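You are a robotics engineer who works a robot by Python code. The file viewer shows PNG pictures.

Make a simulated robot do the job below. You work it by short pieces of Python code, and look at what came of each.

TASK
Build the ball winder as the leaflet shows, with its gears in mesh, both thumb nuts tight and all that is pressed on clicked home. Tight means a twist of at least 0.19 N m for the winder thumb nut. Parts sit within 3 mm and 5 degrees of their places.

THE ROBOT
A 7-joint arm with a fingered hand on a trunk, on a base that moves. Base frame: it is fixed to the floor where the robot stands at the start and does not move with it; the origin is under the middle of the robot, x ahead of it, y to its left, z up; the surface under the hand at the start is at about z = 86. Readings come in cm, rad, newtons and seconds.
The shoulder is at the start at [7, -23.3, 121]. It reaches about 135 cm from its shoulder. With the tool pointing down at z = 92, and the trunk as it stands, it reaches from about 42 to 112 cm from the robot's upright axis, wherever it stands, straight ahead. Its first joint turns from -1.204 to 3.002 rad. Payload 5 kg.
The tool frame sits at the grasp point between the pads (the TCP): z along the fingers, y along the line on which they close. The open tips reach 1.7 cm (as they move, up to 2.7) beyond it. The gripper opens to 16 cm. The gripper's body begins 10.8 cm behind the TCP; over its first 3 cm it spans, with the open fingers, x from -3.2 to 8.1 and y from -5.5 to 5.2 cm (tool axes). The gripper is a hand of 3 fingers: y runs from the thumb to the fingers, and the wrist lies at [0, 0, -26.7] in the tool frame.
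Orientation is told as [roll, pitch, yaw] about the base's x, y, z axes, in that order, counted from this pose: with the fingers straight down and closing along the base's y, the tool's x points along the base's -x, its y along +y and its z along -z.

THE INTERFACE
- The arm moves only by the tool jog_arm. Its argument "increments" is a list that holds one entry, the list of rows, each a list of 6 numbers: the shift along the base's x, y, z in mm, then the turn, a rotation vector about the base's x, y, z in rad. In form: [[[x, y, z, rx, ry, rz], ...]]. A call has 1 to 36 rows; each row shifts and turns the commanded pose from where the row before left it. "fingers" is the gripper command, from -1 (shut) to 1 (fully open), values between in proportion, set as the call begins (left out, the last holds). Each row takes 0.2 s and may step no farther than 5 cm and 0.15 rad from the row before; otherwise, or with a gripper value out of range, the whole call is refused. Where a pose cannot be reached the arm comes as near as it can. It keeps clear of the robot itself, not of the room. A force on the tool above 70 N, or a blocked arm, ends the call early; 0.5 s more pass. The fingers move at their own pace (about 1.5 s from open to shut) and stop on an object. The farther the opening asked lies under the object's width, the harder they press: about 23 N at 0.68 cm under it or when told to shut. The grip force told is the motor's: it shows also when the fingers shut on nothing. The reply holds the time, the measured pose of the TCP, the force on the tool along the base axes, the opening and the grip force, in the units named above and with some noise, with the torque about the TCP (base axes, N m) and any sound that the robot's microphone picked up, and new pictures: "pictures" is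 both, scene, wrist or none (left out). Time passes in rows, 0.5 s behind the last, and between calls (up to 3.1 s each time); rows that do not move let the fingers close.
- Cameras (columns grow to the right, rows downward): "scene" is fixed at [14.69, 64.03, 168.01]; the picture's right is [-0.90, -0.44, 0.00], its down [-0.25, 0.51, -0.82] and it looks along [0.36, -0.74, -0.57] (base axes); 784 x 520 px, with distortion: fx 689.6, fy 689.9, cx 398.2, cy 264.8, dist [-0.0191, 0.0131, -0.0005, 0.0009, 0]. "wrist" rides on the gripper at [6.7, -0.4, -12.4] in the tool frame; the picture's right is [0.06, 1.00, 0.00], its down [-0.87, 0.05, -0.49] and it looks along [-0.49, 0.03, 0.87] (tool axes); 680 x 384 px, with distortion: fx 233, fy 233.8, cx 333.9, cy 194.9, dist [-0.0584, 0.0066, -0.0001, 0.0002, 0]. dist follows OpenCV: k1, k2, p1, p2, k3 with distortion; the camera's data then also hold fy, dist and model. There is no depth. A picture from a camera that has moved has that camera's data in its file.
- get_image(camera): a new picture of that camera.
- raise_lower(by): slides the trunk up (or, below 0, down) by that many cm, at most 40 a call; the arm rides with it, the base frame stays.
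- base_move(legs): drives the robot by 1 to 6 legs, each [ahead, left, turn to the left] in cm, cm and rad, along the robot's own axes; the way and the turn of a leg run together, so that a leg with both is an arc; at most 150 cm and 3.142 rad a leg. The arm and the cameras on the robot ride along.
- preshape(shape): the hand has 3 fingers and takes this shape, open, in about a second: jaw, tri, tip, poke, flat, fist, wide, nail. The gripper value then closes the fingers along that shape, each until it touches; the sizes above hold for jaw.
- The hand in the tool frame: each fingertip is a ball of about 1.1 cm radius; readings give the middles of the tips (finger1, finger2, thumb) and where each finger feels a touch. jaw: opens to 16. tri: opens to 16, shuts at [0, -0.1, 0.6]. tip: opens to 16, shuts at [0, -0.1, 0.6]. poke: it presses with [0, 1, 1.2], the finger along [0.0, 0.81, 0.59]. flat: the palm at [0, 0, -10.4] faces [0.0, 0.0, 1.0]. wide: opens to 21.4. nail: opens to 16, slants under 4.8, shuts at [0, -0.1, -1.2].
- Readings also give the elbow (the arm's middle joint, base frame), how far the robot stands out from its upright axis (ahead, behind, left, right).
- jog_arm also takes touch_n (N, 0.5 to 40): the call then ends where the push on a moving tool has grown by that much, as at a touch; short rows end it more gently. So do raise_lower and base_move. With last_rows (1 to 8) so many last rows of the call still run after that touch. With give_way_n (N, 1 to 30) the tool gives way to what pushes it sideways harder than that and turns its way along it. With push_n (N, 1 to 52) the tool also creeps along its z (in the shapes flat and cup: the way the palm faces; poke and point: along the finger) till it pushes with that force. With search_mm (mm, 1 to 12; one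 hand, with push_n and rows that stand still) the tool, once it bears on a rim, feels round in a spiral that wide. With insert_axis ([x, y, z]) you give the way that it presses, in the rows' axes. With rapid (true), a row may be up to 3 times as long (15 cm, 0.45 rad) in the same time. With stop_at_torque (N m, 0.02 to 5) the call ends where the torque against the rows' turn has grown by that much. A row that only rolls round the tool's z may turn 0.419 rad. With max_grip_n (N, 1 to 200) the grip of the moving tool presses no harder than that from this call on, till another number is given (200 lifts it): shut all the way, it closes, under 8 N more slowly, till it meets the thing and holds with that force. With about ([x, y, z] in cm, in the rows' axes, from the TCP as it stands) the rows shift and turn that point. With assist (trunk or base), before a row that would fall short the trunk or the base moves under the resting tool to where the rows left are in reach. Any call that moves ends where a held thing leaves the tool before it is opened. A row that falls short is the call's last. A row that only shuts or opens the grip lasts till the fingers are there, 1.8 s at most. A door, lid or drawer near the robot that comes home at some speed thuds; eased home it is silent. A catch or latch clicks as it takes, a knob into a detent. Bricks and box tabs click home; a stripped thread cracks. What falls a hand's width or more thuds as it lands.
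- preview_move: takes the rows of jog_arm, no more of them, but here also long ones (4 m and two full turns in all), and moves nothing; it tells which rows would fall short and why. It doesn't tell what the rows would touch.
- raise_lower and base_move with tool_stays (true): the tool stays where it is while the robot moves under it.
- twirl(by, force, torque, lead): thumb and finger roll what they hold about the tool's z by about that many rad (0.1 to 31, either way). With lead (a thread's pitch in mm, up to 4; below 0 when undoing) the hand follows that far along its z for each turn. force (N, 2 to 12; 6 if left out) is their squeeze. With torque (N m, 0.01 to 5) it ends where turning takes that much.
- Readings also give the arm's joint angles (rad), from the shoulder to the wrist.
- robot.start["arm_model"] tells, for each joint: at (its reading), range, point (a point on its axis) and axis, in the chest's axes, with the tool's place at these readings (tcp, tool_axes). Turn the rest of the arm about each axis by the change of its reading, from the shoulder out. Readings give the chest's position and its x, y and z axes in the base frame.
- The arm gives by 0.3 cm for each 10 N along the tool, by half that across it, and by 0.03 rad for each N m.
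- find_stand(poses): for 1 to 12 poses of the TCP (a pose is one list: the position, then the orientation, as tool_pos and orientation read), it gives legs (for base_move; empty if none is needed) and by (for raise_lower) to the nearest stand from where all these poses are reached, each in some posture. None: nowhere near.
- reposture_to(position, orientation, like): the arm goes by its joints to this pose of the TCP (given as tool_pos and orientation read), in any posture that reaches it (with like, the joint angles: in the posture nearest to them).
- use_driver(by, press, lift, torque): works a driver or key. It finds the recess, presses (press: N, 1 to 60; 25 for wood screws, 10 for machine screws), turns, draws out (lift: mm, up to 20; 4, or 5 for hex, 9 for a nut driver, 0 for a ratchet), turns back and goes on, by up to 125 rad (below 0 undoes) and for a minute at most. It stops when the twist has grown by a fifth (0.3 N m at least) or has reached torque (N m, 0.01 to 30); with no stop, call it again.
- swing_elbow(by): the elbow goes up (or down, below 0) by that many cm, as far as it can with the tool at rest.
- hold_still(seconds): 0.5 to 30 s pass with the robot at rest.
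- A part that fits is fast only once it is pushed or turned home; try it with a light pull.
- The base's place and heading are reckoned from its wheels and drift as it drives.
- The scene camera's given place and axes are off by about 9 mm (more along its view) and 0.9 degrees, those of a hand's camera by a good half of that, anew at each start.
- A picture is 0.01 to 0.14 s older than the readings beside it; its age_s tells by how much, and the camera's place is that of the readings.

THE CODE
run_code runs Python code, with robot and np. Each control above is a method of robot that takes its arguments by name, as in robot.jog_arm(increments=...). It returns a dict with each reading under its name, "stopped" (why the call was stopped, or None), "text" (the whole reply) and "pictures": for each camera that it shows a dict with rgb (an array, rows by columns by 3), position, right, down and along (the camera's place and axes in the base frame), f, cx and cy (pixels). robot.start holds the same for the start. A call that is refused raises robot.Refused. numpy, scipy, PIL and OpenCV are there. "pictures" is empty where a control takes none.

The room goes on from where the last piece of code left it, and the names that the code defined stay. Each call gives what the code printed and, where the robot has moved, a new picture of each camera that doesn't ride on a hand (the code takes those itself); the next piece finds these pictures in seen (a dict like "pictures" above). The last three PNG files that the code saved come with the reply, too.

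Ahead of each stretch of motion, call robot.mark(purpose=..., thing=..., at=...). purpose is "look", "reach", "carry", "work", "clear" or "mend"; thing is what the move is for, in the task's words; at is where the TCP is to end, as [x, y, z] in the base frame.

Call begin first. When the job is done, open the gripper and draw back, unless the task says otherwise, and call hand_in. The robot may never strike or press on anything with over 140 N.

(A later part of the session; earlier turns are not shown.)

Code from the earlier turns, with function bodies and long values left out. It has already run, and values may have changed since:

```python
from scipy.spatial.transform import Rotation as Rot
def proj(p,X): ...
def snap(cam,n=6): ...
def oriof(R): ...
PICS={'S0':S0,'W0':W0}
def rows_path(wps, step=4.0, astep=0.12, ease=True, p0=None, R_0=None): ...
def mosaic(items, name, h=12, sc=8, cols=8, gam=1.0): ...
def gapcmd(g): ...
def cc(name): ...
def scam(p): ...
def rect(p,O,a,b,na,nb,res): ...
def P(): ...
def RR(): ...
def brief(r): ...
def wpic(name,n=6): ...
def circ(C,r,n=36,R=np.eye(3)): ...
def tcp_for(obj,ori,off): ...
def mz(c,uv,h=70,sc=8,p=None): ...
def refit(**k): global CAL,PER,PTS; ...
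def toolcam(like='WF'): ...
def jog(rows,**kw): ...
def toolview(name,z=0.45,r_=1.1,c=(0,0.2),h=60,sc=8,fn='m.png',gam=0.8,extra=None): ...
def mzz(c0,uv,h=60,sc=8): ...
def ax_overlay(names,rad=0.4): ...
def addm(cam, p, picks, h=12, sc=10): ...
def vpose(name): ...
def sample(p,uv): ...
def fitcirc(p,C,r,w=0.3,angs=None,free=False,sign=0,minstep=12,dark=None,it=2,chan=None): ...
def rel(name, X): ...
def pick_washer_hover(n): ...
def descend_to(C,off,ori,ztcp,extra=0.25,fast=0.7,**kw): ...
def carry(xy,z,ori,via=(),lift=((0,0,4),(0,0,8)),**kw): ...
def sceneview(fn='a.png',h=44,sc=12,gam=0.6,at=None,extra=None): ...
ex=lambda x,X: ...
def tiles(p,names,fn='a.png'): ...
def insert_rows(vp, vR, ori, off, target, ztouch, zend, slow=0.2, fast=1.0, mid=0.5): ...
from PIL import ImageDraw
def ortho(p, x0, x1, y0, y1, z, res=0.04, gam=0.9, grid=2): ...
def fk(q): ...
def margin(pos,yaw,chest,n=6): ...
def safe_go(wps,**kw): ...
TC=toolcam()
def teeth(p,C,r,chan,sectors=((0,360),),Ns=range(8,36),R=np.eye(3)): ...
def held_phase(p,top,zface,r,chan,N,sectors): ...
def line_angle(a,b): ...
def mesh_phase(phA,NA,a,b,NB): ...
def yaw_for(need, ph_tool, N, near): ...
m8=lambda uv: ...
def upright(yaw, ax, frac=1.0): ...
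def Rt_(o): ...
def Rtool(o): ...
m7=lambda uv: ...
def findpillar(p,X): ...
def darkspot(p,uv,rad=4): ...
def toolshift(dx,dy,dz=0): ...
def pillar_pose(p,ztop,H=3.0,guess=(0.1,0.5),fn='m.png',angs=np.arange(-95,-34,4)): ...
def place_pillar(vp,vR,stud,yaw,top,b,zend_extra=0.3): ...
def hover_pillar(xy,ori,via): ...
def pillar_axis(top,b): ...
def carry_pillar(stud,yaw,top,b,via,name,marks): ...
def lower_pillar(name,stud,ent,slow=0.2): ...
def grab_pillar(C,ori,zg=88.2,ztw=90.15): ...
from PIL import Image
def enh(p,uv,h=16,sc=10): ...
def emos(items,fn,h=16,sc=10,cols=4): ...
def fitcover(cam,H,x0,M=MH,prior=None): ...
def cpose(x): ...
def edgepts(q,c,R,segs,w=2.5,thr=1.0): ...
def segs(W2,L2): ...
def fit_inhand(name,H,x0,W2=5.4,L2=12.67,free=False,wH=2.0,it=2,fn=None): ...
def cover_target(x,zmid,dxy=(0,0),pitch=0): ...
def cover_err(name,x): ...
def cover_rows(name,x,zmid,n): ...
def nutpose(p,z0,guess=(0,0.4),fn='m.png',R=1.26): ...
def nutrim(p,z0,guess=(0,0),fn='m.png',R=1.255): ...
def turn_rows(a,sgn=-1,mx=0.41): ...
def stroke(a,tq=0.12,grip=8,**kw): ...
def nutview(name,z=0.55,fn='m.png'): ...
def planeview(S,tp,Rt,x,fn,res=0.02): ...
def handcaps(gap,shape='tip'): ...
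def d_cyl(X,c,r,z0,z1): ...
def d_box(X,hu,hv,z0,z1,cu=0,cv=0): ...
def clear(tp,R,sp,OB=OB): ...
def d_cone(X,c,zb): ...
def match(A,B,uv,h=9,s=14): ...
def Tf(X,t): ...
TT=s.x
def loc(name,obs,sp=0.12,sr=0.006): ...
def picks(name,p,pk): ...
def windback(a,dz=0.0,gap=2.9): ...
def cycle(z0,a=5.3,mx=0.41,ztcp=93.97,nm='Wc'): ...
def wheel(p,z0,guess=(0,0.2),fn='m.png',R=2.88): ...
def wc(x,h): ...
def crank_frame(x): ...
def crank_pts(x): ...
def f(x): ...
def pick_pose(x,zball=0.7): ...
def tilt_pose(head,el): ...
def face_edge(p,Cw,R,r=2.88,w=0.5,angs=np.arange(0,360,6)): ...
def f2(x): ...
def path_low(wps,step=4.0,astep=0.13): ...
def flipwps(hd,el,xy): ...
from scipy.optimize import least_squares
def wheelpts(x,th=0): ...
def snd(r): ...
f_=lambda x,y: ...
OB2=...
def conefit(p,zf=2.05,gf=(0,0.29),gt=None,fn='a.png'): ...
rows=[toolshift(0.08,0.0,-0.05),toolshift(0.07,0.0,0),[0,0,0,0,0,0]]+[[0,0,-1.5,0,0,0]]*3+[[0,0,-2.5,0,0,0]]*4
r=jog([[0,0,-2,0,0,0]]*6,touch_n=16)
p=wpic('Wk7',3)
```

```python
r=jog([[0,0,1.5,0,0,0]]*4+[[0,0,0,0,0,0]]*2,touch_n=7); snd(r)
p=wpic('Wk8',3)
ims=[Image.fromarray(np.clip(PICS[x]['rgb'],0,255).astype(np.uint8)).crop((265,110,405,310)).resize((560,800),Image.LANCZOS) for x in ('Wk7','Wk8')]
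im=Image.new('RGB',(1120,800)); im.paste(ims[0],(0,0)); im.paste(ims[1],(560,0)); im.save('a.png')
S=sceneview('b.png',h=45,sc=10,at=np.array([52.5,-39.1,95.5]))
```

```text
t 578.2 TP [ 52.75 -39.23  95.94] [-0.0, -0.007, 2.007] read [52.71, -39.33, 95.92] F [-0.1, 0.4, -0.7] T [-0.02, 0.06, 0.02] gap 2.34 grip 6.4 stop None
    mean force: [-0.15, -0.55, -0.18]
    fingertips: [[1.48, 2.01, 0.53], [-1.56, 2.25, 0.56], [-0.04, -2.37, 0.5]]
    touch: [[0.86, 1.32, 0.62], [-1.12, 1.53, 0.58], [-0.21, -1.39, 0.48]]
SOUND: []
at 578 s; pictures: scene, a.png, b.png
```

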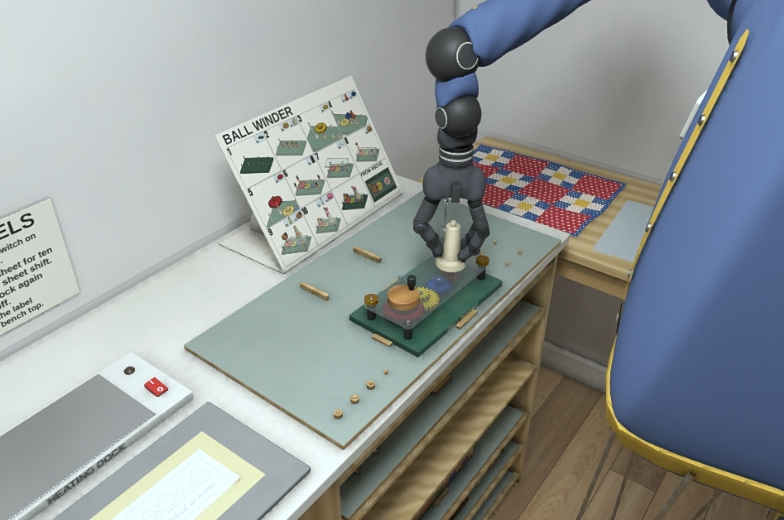

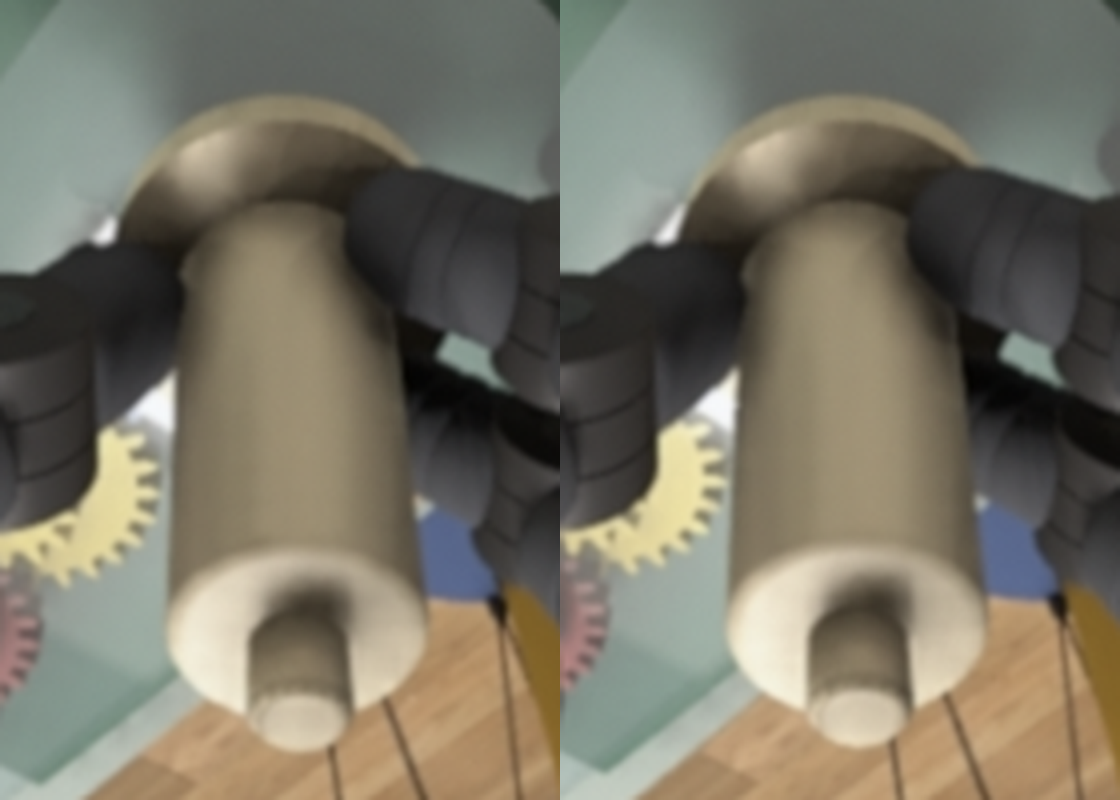

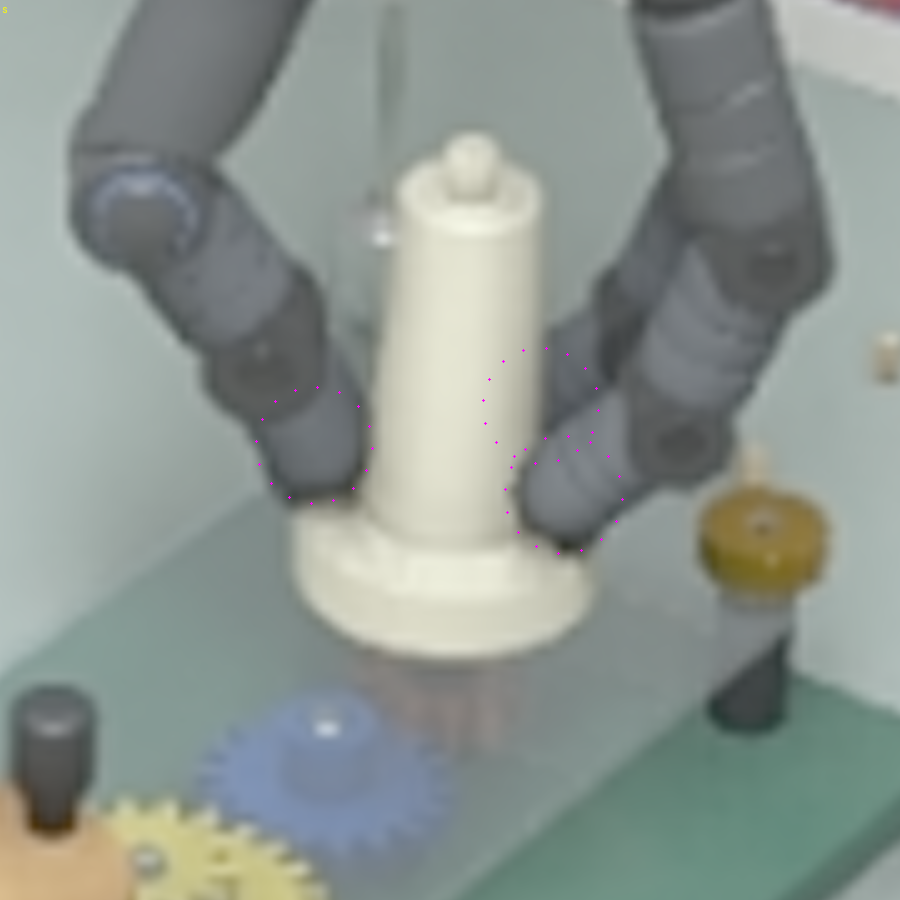

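```python
S1=scam(snap('scene',20))
r=jog([[0,0,-1.5,0,0,0]]*4,touch_n=4); snd(r)
S2=scam(snap('scene',20))
def crop(S,c,h=24,sc=14):
    u,v=np.round(proj(S,c)[0]).astype(int); return S['rgb'][v-h:v+h,u-h:u+h]
c=np.array([52.5,-39.1,90.0]); A=crop(S1,c); B=crop(S2,c)
def enh(A): return np.clip(128+(A[...,0]-A[...,1]+10)*6,0,255)
tl=[np.clip(A*1.3,0,255),np.clip(B*1.3,0,255),np.repeat(enh(A)[...,None],3,2),np.repeat(enh(B)[...,None],3,2),np.clip(128+(A-B)*4,0,255)]
im=Image.new('RGB',(480*3,960))
for i,t in enumerate(tl): im.paste(Image.fromarray(t.astype(np.uint8)).resize((480,480),Image.BICUBIC),((i%2)*480 if i<4 else 960,(i//2)*480 if i<4 else 0))
im.save('a.png')
```

```text
t 579.9 TP [ 52.85 -39.19  95.51] [-0.0, -0.005, 2.007] read [52.62, -39.37, 95.46] F [0.2, -0.8, 1.4] T [0.0, 0.04, 0.0] gap 2.25 grip 7.9 stop stopped in row 4: the force on the tool changed by as much as was asked; the commanded pose now lies on the row's line, as far along as the tool got
    fingertips: [[1.48, 2.01, 0.53], [-1.56, 2.25, 0.56], [-0.04, -2.37, 0.5]]
    touch: [[0.98, 1.36, 0.59], [-1.07, 1.58, 0.77], [-0.07, -1.41, 0.47]]
    stopped in row 4: the force on the tool changed by as much as was asked; the commanded pose now lies on the row's line, as far along as the tool got
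SOUND: []
at 580 s; pictures: scene, a.png
```

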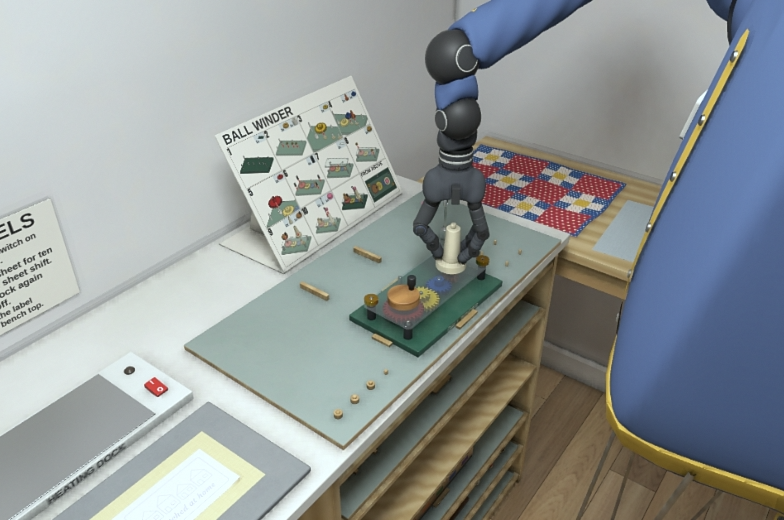

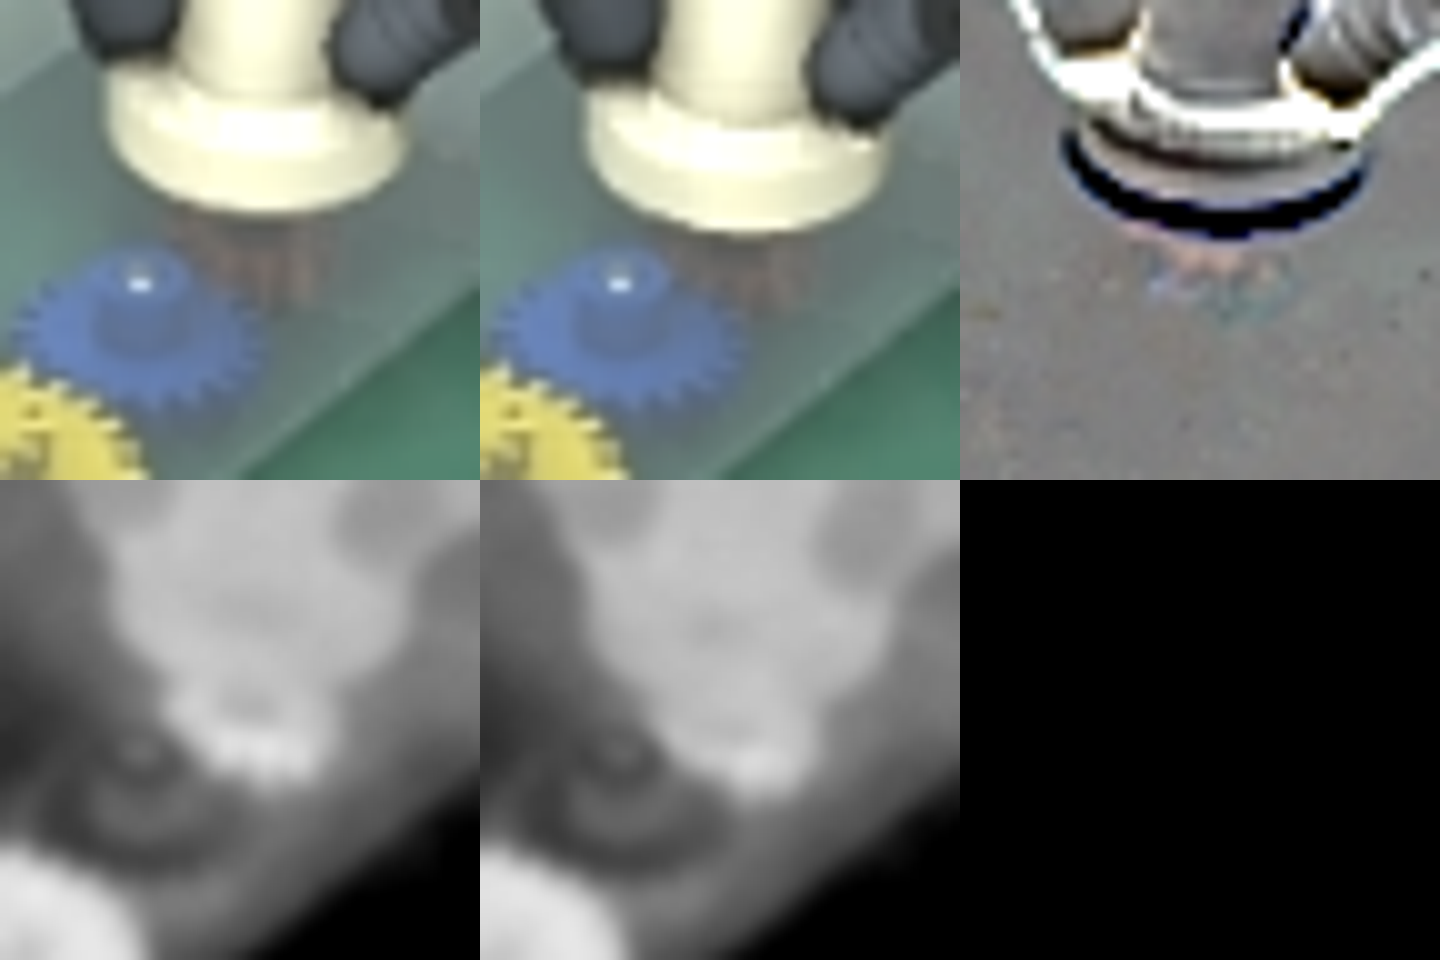

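```python
def Tinv(X):
    f=lambda y:Tf(np.array([y[0],y[1],X[2]]),TT)[:2]-np.array(X[:2]); return np.r_[least_squares(f,X[:2]).x,X[2]]
G0=np.array([60.3,-55.17,92.2]); Gold=Tinv(G0); print(Gold)
best=[]
for nm in PICS:
    try: pp=cc(nm)
    except Exception as e: continue
    if pp['rgb'].shape[1]!=680: continue
    for tag,G in (('old',Gold),('new',G0)):
        uv=proj(pp,np.array([G+[0,0,-5],G+[0,0,5]]))
        d=G-pp['position']
        if (uv[:,0]>5).all() and (uv[:,0]<675).all() and (uv[:,1]>5).all() and (uv[:,1]<379).all() and d@pp['along']>0 and tag=='old': best.append((np.linalg.norm(uv[0]-uv[1]),nm,np.linalg.norm(d),np.degrees(np.arctan2(-d[1],-d[0]))))
best.sort(reverse=True); print([(round(a),b,round(c),round(d)) for a,b,c,d in best[:25]])
print(list(PICS.keys()))
```

```text
[ 61.34 -56.94  92.2 ]
[(131, 'W80', 27, 147), (121, 'W59', 39, 82), (119, 'W61', 39, 82), (119, 'W76', 28, 121), (119, 'W75', 28, 121), (118, 'W63', 40, 82), (118, 'W65', 39, 82), (117, 'W77', 28, 120), (113, 'W34', 13, 126), (109, 'W18', 19, -97), (89, 'WC', 36, 112), (81, 'WA', 47, 98), (36, 'Wh', 18, 180), (27, 'W17', 22, -118), (21, 'WB', 30, 134)]
['S0', 'W0', 'WA', 'WL1', 'WL2', 'WB', 'WC', 'S1', 'WD', 'Stmp', 'WE', 'WF', 'Wt', 'W10', 'W11', 'Wh', 'W12', 'W13', 'W14', 'W15', 'W16', 'W17', 'W18', 'W19', 'W20', 'W21', 'Wt2', 'W22', 'W23', 'W24', 'Wref', 'W25', 'W26', 'W27', 'W28', 'W29', 'W30', 'W31', 'W32', 'W33', 'W34', 'W35', 'W36', 'W37', 'W38', 'W39', 'W40', 'W41', 'W42', 'W43', 'W44', 'W45', 'W46', 'W47', 'W48', 'W49', 'W50', 'W51', 'W52', 'W53', 'S2', 'W54', 'W55', 'W56', 'W57', 'W58', 'W59', 'W60', 'W61', 'W62', 'W63', 'W64', 'W65', 'W66', 'W67', 'S3', 'W68', 'W69', 'W70', 'W71', 'W72', 'S4', 'W73', 'W74', 'S5', 'W75', 'Wc', 'W76', 'W77', 'W78', 'W79', 'W80', 'W81', 'W82',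 'W83', 'W84', 'W85', 'W86', 'W87', 'S6', 'W88', 'S7', 'S8', 'W89', 'Wf1', 'Wf2', 'Wf3', 'Wf4', 'Wg', 'Wc2', 'Wc3', 'Wc4', 'Wc5', 'Wc6', 'Wc7', 'Wc8', 'Wc9', 'Wc10', 'Wc11', 'Wp0', 'Wp1', 'Wp2', 'Wk0', 'Wk1', 'Wk2', 'Wk3', 'Wk4', 'Wk5', 'Wk6', 'Wk7', 'Wk8']
at 580 s; pictures: none, as the robot has not moved
```

```python
def planeview(pp,G,hdir,z0=86.8,z1=98.0,hw=2.2,res=0.0125):
    a=np.array([np.cos(hdir),np.sin(hdir),0]); na=int(2*hw/res); nb=int((z1-z0)/res)
    im=rect(pp,np.array([G[0],G[1],z1])-a*hw,a,np.array([0,0,-1.]),na,nb,res)
    im=Image.fromarray(np.clip(255*(np.clip(im,0,255)/255)**0.8,0,255).astype(np.uint8)); d=ImageDraw.Draw(im)
    for z in range(int(np.ceil(z0)),int(z1)+1):
        d.text((2,(z1-z)/res-5),str(z),fill=(255,0,0))
        for s in (-1,0,1): u=(hw+s)/res; v=(z1-z)/res; d.line([u-2,v,u+2,v],fill=(255,0,255))
    return im
ims=[planeview(cc(n),Gold,np.radians(79+180)) for n in ('W34','W76','W80')]+[planeview(S2,G0,np.radians(200))]
im=Image.new('RGB',(352*4,896))
for i,t in enumerate(ims): im.paste(t,(352*i,0))
im.save('a.png')
pp=cc('W34'); mosaic([(pp,proj(pp,Gold)[0],'W34')],'b.png',h=75,sc=6,gam=0.8)
```

```text
at 580 s; pictures: a.png, b.png
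```

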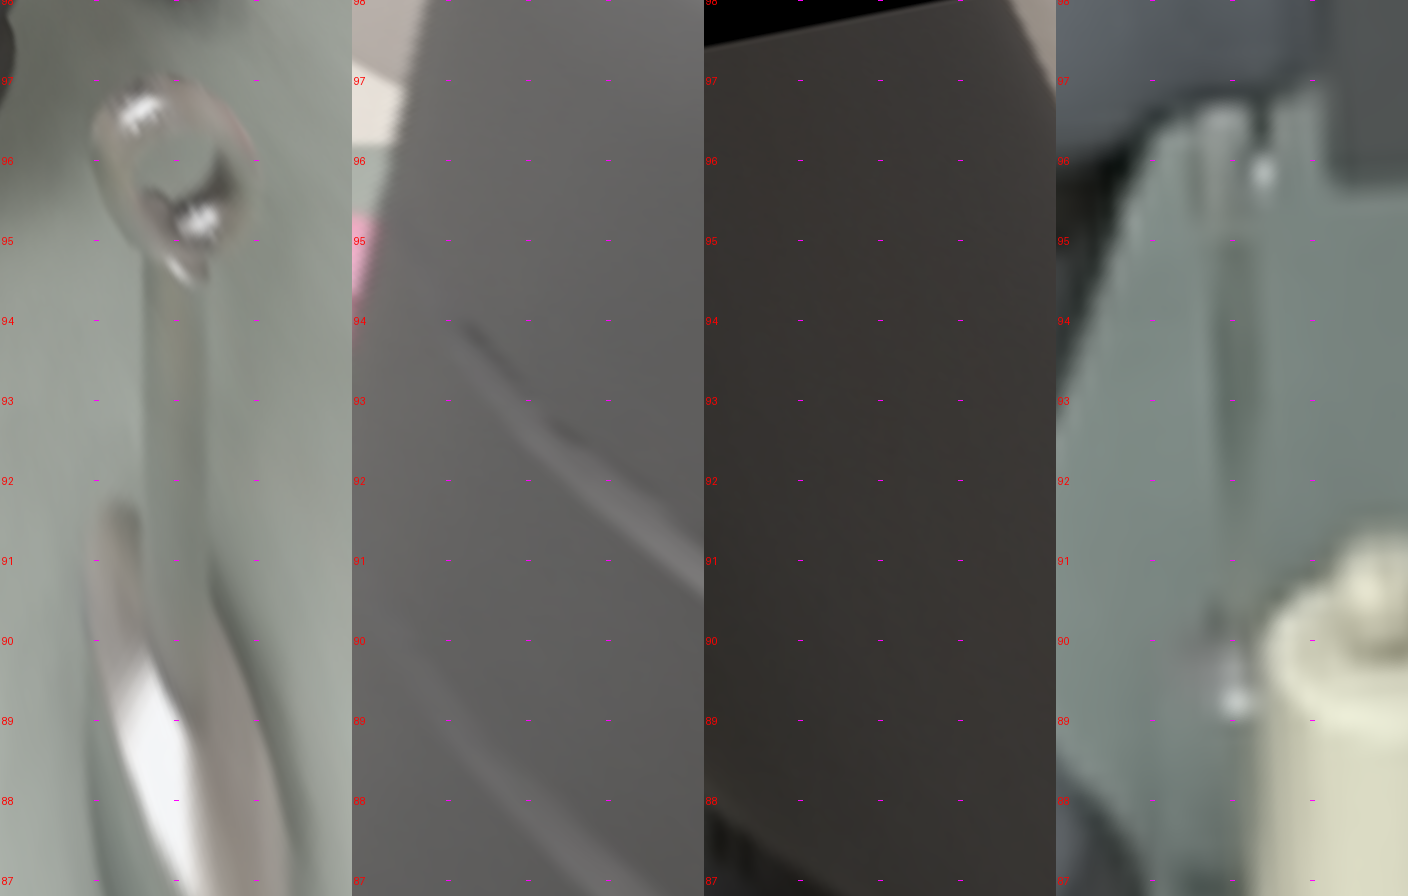

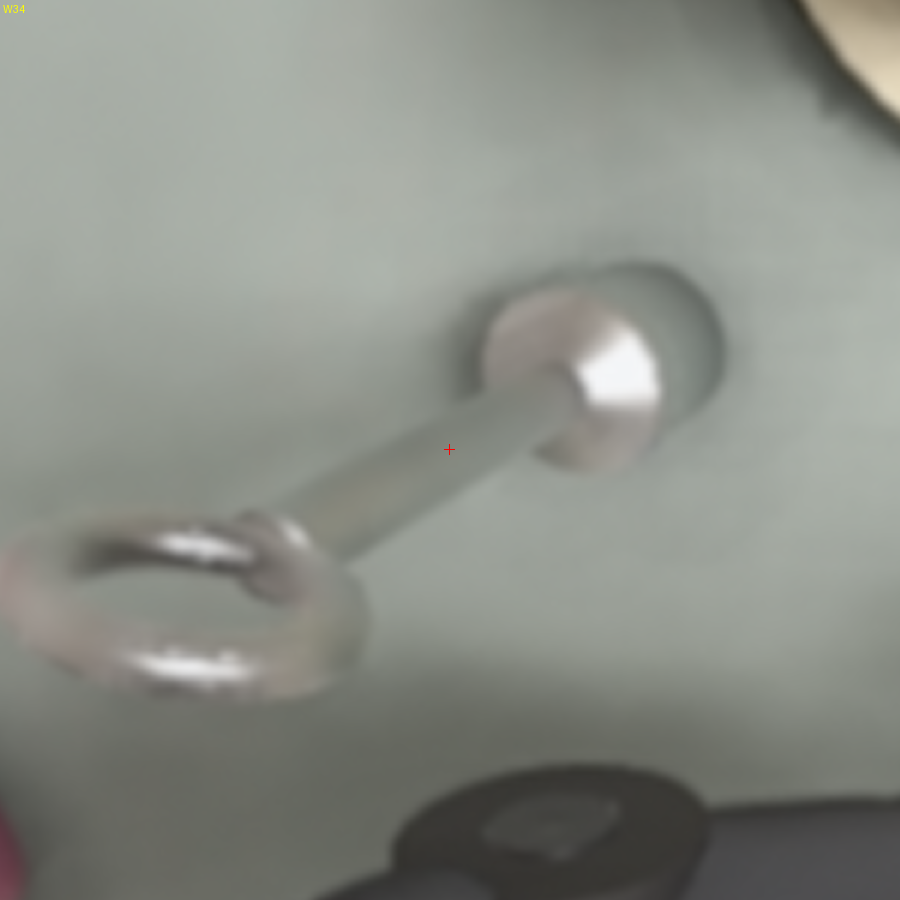

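```python
oriG=[0,0,np.radians(78)]; Rg=np.array([60.3,-55.17,95.9])
robot.mark(purpose='clear',thing='cone',at=[55.0,-44.2,97.5])
r=jog([[0,0,0,0,0,0],[0,0,4,0,0,0]],fingers=gapcmd(5.2),max_grip_n=200)
g=tcp_for(Rg,oriG,[0,0,0.45]); xd=RR()[:,0]*[1,1,0]
robot.mark(purpose='reach',thing='yarn guide',at=[float(x) for x in g])
wps=[(P()+xd*1.5+[0,0,1.3],None),(P()+xd*6+[0,0,2.6],None),(np.array([59.2,-52.0,100.0]),[0,0,np.radians(85)]),(g+[0,0,2.2],oriG)]
OB2['cone']=lambda X:np.minimum(d_cyl(X,[52.5,-39.13],1.6,93.8,101.9),d_cyl(X,[52.5,-39.13],2.9,92.3,93.95))
rows=rows_path(wps,3.0,0.12); p_=P().copy(); R=RR().copy(); hc=handcaps(5.2)
for r_ in rows:
    p_=p_+np.array(r_[:3])/10; R=Rot.from_rotvec(r_[3:]).as_matrix()@R; c_=clear(p_,oriof(R),hc,OB2); print(p_.round(1),round(c_['cone'],2),round(c_['guide'],2))
```

```text
t 581.7 TP [ 52.77 -39.08  95.99] [-0.003, -0.008, 2.008] read [52.67, -39.2, 95.97] F [-0.1, 0.6, -0.4] T [0.02, 0.02, 0.01] gap 5.1 grip 0.0 stop None
    fingertips: [[1.46, 3.58, 0.53], [-1.55, 3.74, 0.71], [-0.03, -3.76, 0.48]]
[ 53.1 -39.8  96.7] 0.87 12.99
[ 54.1 -42.   97.8] 1.24 11.66
[ 55.2 -44.3  98.5] 2.92 9.23
[ 56.  -45.9  98.8] 4.03 7.92
[ 56.8 -47.4  99.1] 5.14 6.6
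[ 57.6 -48.9  99.4] 6.03 4.87
[ 58.4 -50.4  99.7] 6.96 3.41
[ 59.2 -52.  100. ] 8.01 2.47
[ 60.  -54.2  99. ] 9.66 1.47
[ 60.3 -55.2  98.6] 10.31 1.66
at 582 s; pictures: scene
```

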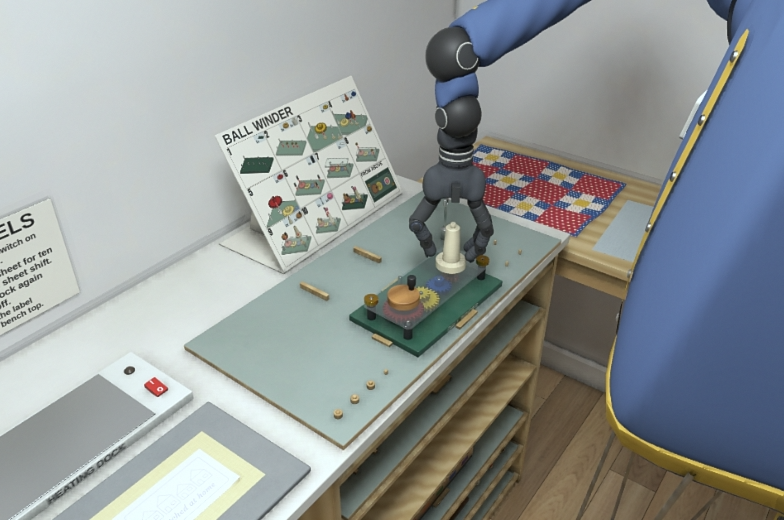

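```python
PICS['Wcone']=PICS['Wh']
r=safe_go(wps,step=3.0)
p=wpic('Wh')
def ringpts(C,d,R=0.85,n=24):
    a=np.linspace(0,2*np.pi,n,endpoint=False); h_=np.array([np.cos(d),np.sin(d),0]); return np.array(C)+R*(np.cos(a)[:,None]*h_+np.sin(a)[:,None]*np.array([0,0,1.]))
pp=cc('Wcone')
ex=lambda q:np.vstack([proj(q,ringpts(Rg,np.radians(78))),proj(q,circ(Rg*[1,1,0]+[0,0,89.4],0.88,16)),proj(q,circ(Rg*[1,1,0]+[0,0,87.25],0.88,16))])
mosaic([(p,proj(p,Rg-[0,0,3])[0],'now',ex(p)),(pp,proj(pp,Rg-[0,0,3])[0],'top',ex(pp))],'a.png',h=44,sc=8,gam=0.9)
Image.fromarray(np.clip(p['rgb'],0,255).astype(np.uint8)).resize((1360,768),Image.LANCZOS).save('b.png')
```

```text
t 584.1 TP [ 60.48 -55.21  98.42] [0.011, 0.004, 1.359] read [60.23, -55.28, 98.35] F [-0.5, -0.4, -0.7] T [0.0, 0.0, -0.01] gap 5.13 grip 0.1 stop None
    fingertips: [[1.46, 3.58, 0.53], [-1.55, 3.74, 0.71], [-0.03, -3.76, 0.48]]
at 584 s; pictures: scene, a.png, b.png
```

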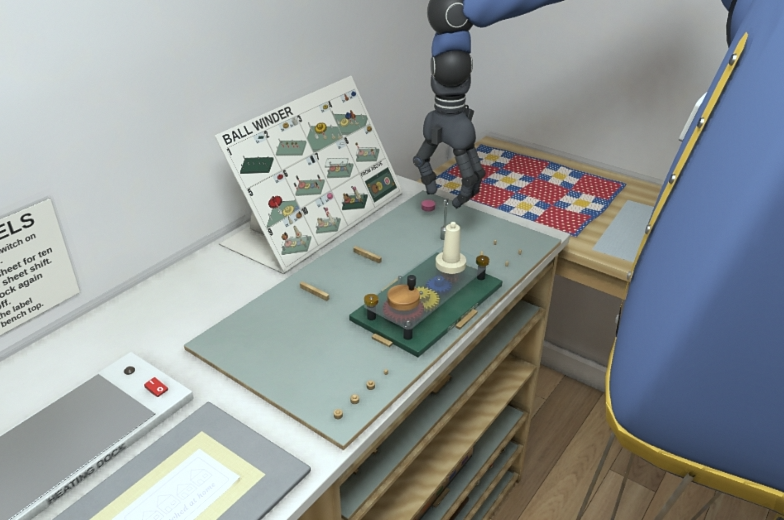

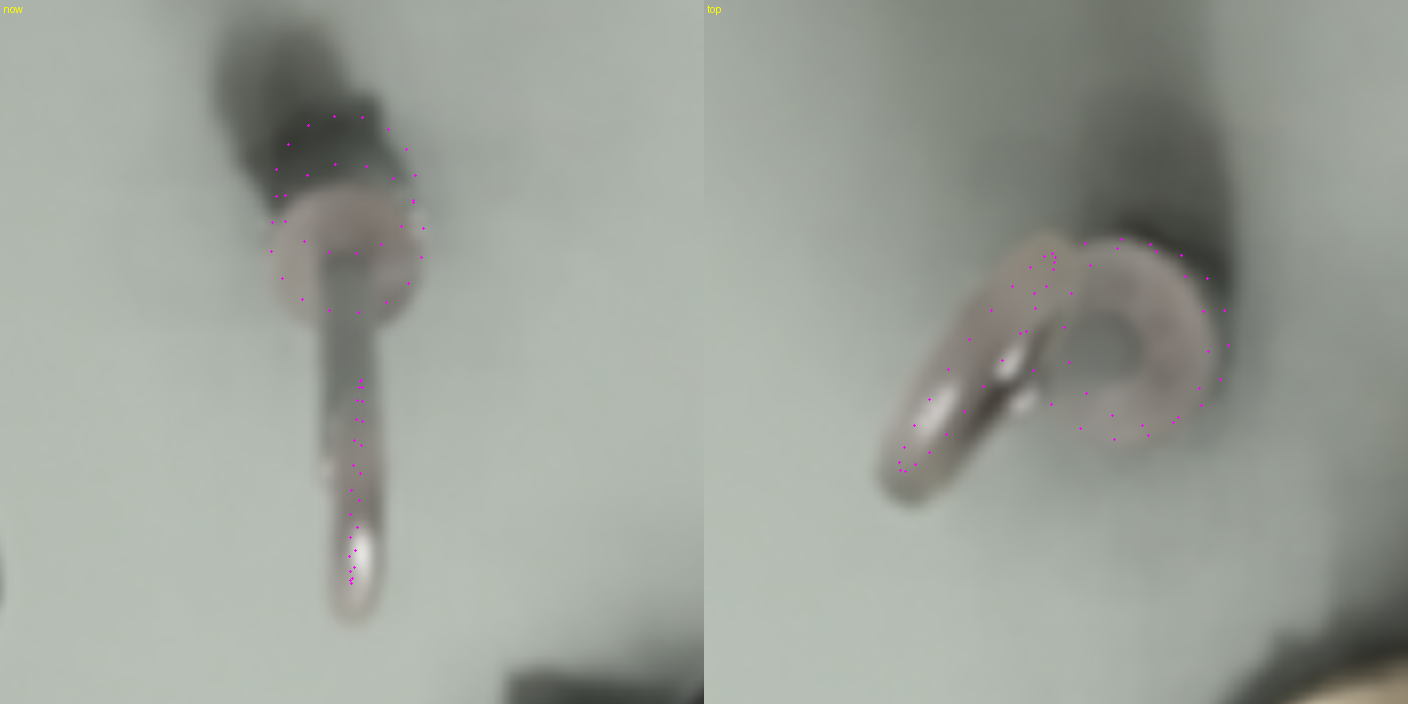

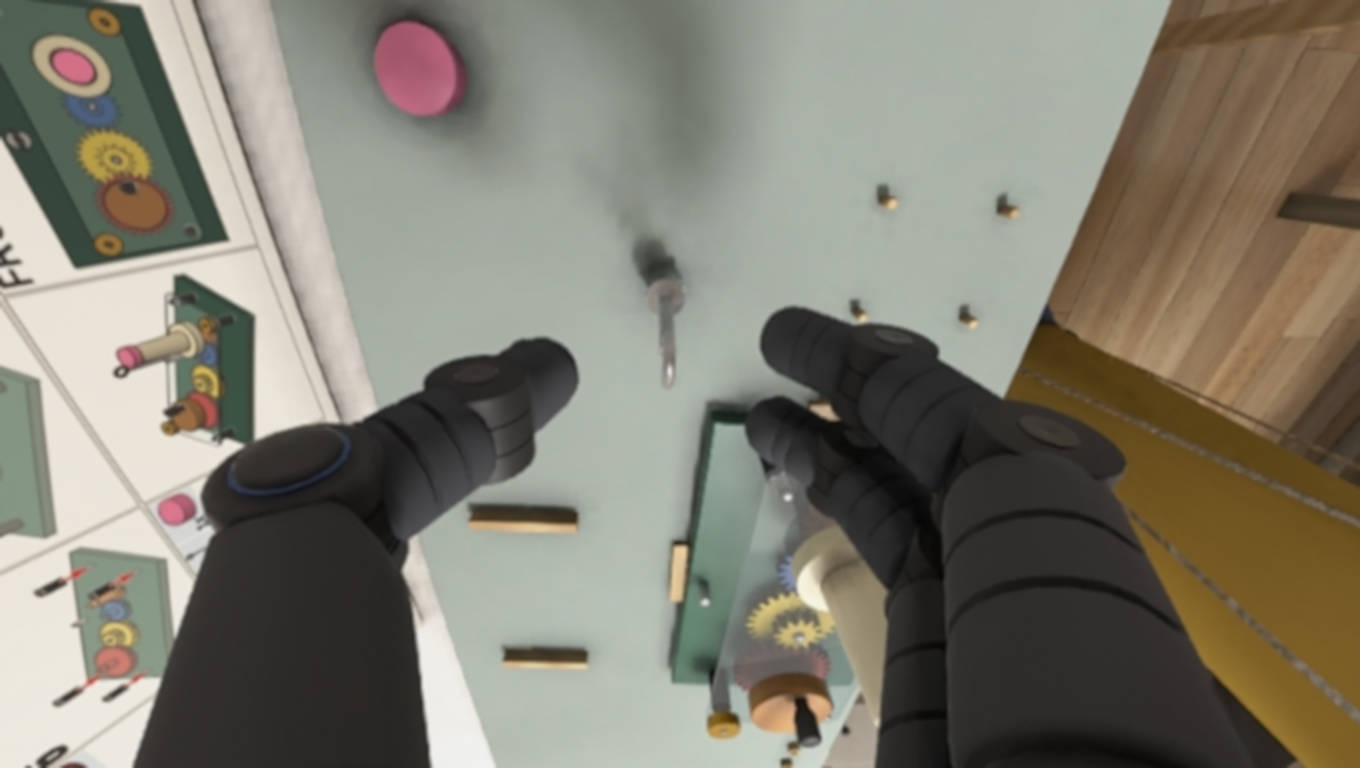

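```python
tiles(cc('Wh'),['gst','sBL','sBR','ax2','bBR','bBL','w2','w3','peg','pink','tBR'],'a.png')
tiles(cc('Wcone'),['otop','sFR','sBR','ax2','ax3','bBR','bFR','tBL','w1'],'b.png')
S=sceneview('m.png',h=36,sc=13,at=Rg,extra=np.vstack([ringpts(Rg,np.radians(78)),circ(Rg*[1,1,0]+[0,0,89.4],0.88,16),circ(np.array([52.5,-39.13,101.8]),0.5,10)]))
```

```text
['gst', 'sBL', 'sBR', 'ax2', 'bBR', 'bBL', 'w3', 'peg', 'pink']
['otop', 'sFR', 'sBR', 'ax2', 'ax3', 'bBR', 'bFR', 'tBL', 'w1']
at 584 s; pictures: a.png, b.png, m.png
```

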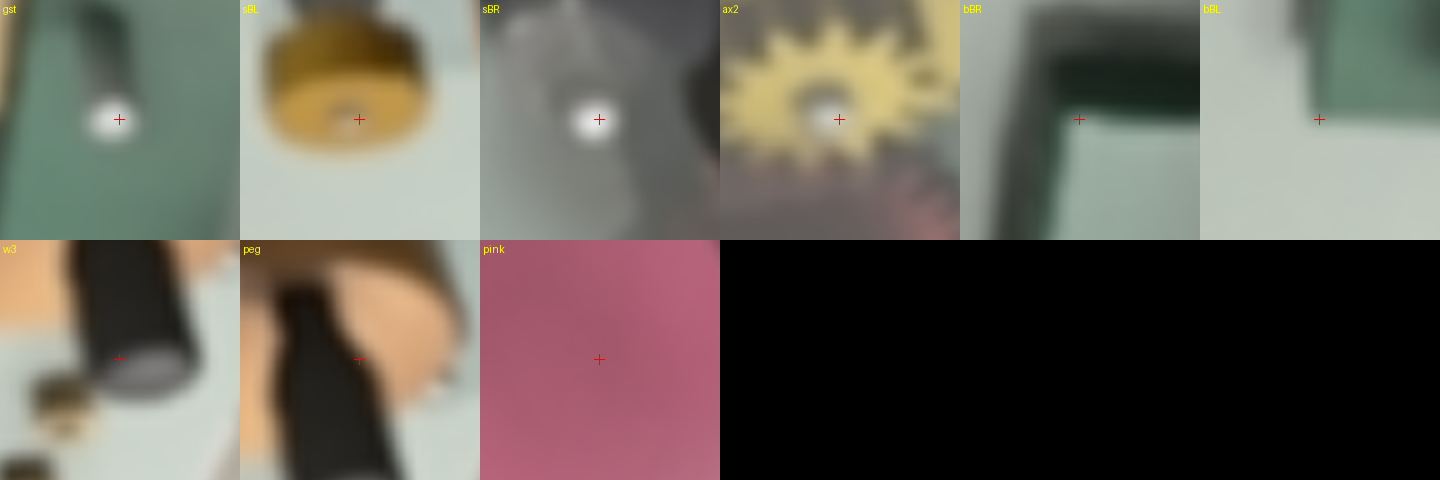

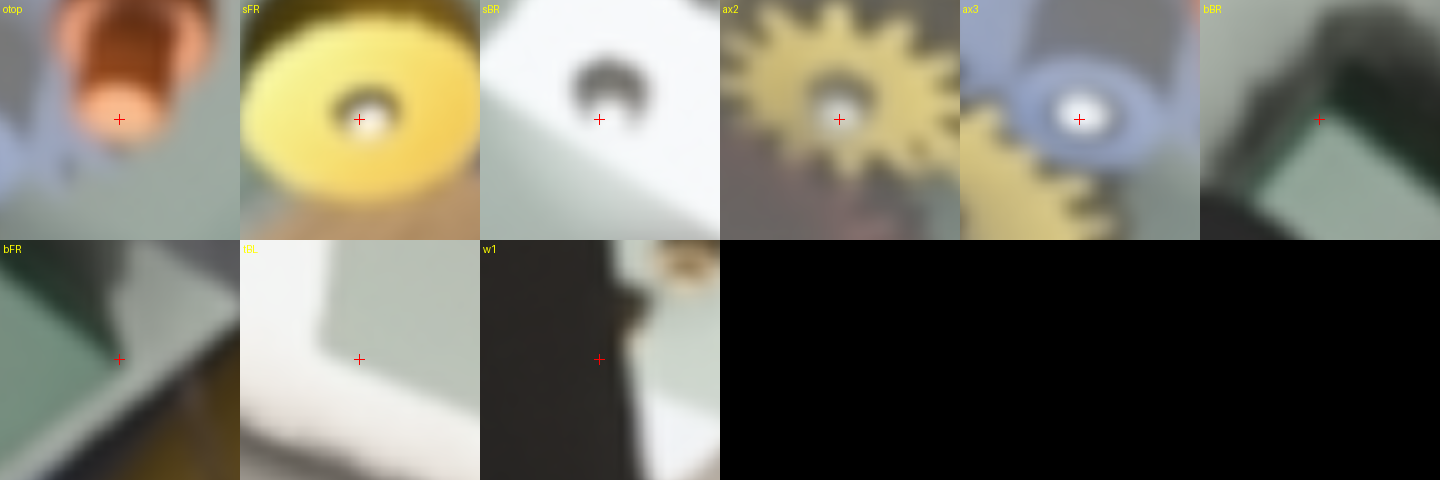

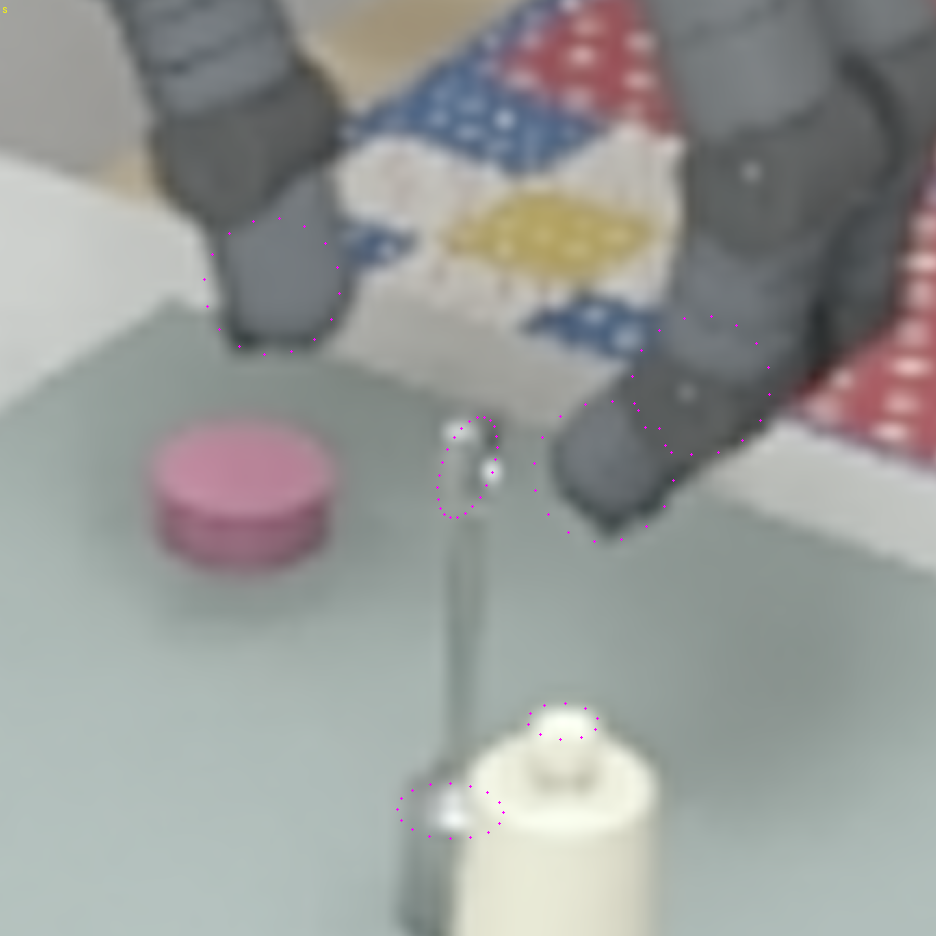

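```python
p=cc('Wh'); pp=cc('Wcone')
c1=proj(p,Rg-[0,0,3])[0]; c2=proj(pp,Rg-[0,0,3])[0]
f1=lambda x,y:c1+(np.array([x,y])-352)/8; f2=lambda x,y:c2+(np.array([x-704,y])-352)/8
obs1={'foot':f1(346,260),'tip':f1(354,603)}; obs2={'foot':f2(1114,340),'tip':f2(910,473),'far':f2(1052,262)}
vp,vR=picks('Wh',p,{'gst':(-8,1),'sBL':(-11,1),'sBR':(-5,2),'ax2':(-13,-2),'bBR':(-17,-11),'bBL':(-9,4)})
picks('Wcone',pp,{'otop':(3,-6),'sFR':(9,2),'sBR':(10,0),'ax2':(-1,-3),'ax3':(2,-4),'bBR':(8,-13),'bFR':(8,8)})
p=cc('Wh'); pp=cc('Wcone')
def tri2(pa,ua,pb,ub):
    s=least_squares(lambda X:np.r_[proj(pa,X)[0]-ua,proj(pb,X)[0]-ub],Rg); return s.x,s.fun
print('foot',*tri2(p,obs1['foot'],pp,obs2['foot']))
```

```text
Wh res {'gst': [-0.2, -0.1], 'sBL': [0.1, 0.0], 'sBR': [-0.5, -0.4], 'ax2': [0.3, 0.2], 'bBR': [0.6, 0.9], 'bBL': [-0.1, -0.2]}
pose [ 60.41 -55.14  98.38] [0.01 0.   1.36]
Wcone res {'otop': [0.1, 0.4], 'sFR': [-0.2, 0.0], 'sBR': [-0.2, -0.5], 'ax2': [0.0, -0.1], 'ax3': [0.0, 0.1], 'bBR': [0.2, 0.5], 'bFR': [0.0, -0.5]}
pose [ 54.93 -50.88  97.74] [-0.01  0.    2.01]
foot [ 60.3  -55.09  90.09] [-0.72  0.38  0.66  0.07]
at 584 s; pictures: none, as the robot has not moved
```

```python
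def ringres(x):
    C=np.array(x[:3]); d=x[3]; R=x[4]; out=[]
    for q,uv in ((p,obs1['tip']),(pp,obs2['tip']),(pp,obs2['far'])):
        U=proj(q,ringpts(C,d,R,360)); cen=proj(q,C)[0]; dirn=(uv-cen)/np.linalg.norm(uv-cen); e=U[np.argmax((U-cen)@dirn)]; out+=list(e-uv)
    out+=list((C[:2]-[60.3,-55.09])*15)
    return np.array(out)
s=least_squares(ringres,[60.3,-55.1,95.9,np.radians(78),0.85],diff_step=1e-3,x_scale=[1,1,1,1,1]); print(s.x,np.degrees(s.x[3]),s.fun.round(2))
Rg2=s.x[:3]; print('in tool',vR.T@(Rg2-vp))
ex=lambda q:np.vstack([proj(q,ringpts(Rg2,s.x[3],s.x[4])),proj(q,circ(Rg2*[1,1,0]+[0,0,90.05],0.86,16)),proj(q,circ(Rg2*[1,1,0]+[0,0,87.25],0.86,16))])
mosaic([(p,proj(p,Rg-[0,0,3])[0],'now',ex(p)),(pp,proj(pp,Rg-[0,0,3])[0],'top',ex(pp))],'a.png',h=44,sc=8,gam=0.9)
```

```text
[ 60.27 -55.07  96.26   1.4    0.79] 80.0119188279429 [-0.35  0.06  0.12 -0.08 -0.09 -0.16 -0.49  0.31]
in tool [-0.05  0.12  2.12]
at 584 s; pictures: a.png
```

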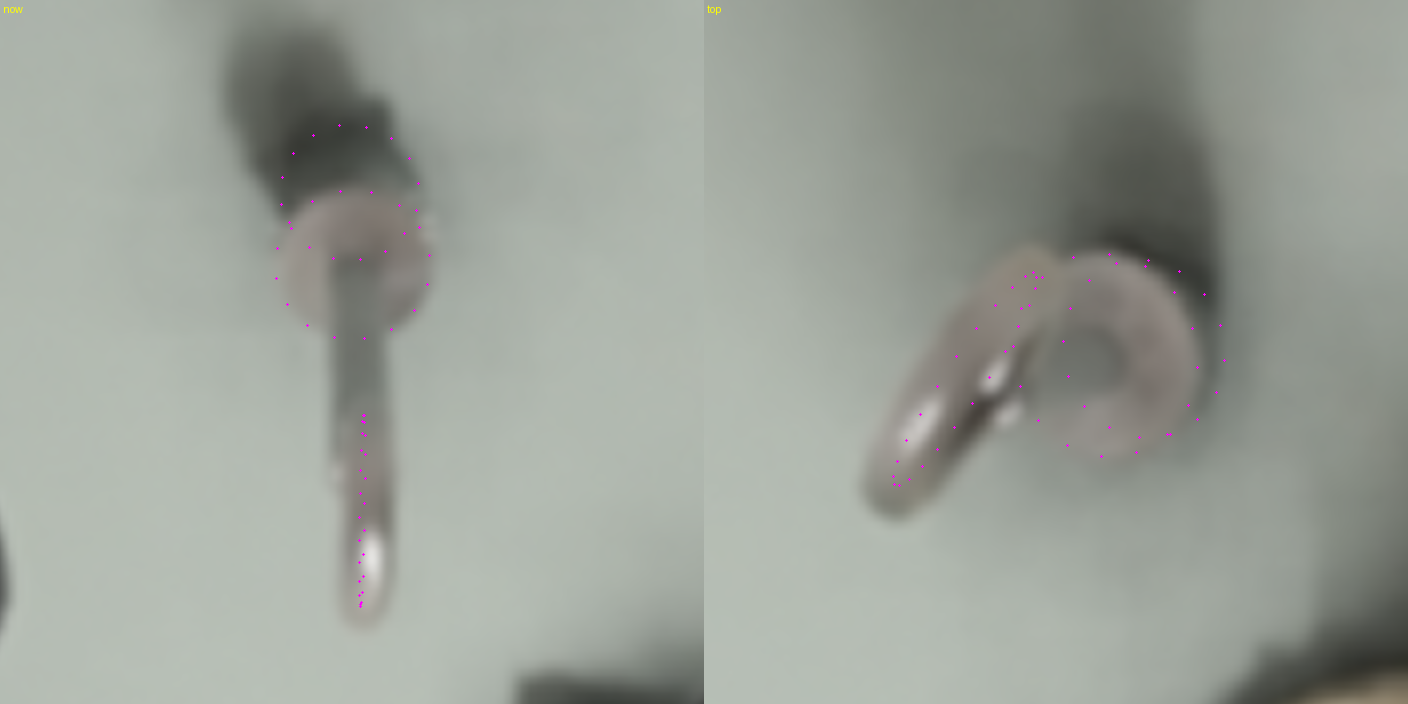

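```python
oriG=[0,0,np.radians(79)]
r=descend_to([60.29,-55.08],[0,0.0],oriG,96.12+0.47,extra=0.0,fast=0.6,fingers=gapcmd(1.6))
p=wpic('Wy0',4)
q=dict(TC); q['rgb']=p['rgb']
def tring(C,R=0.8,n=24):
    a=np.linspace(0,2*np.pi,n,endpoint=False); return np.array(C)+R*np.stack([np.cos(a),0*a,np.sin(a)],1)
def guideview(p,ring=(0,0,0.47),foot=(0,0),fn='a.png',extra=None):
    q=dict(TC); q['rgb']=p['rgb']
    pts=[proj(q,tring(ring)),proj(q,circ(np.array([foot[0],foot[1],ring[2]+6.07]),0.86,20)),proj(q,circ(np.array([foot[0],foot[1],ring[2]+8.87]),0.86,20))]
    if extra is not None: pts.append(proj(q,extra))
    mosaic([(q,proj(q,[0,0,3.5])[0],'guide',np.vstack(pts))],fn,h=50,sc=9,gam=0.8)
guideview(p)
S=sceneview('b.png',h=36,sc=13)
```

```text
t 585.6 TP [ 60.2  -55.15  96.69] [-0.008, 0.0, 1.376] read [59.96, -55.39, 96.66] F [-0.1, 0.5, -0.3] T [-0.02, 0.0, 0.01] gap 1.5 grip 0.0 stop None
    fingertips: [[1.5, 1.82, 0.59], [-1.42, 1.8, 0.63], [-0.1, -1.93, 0.47]]
at 586 s; pictures: scene, a.png, b.png
```

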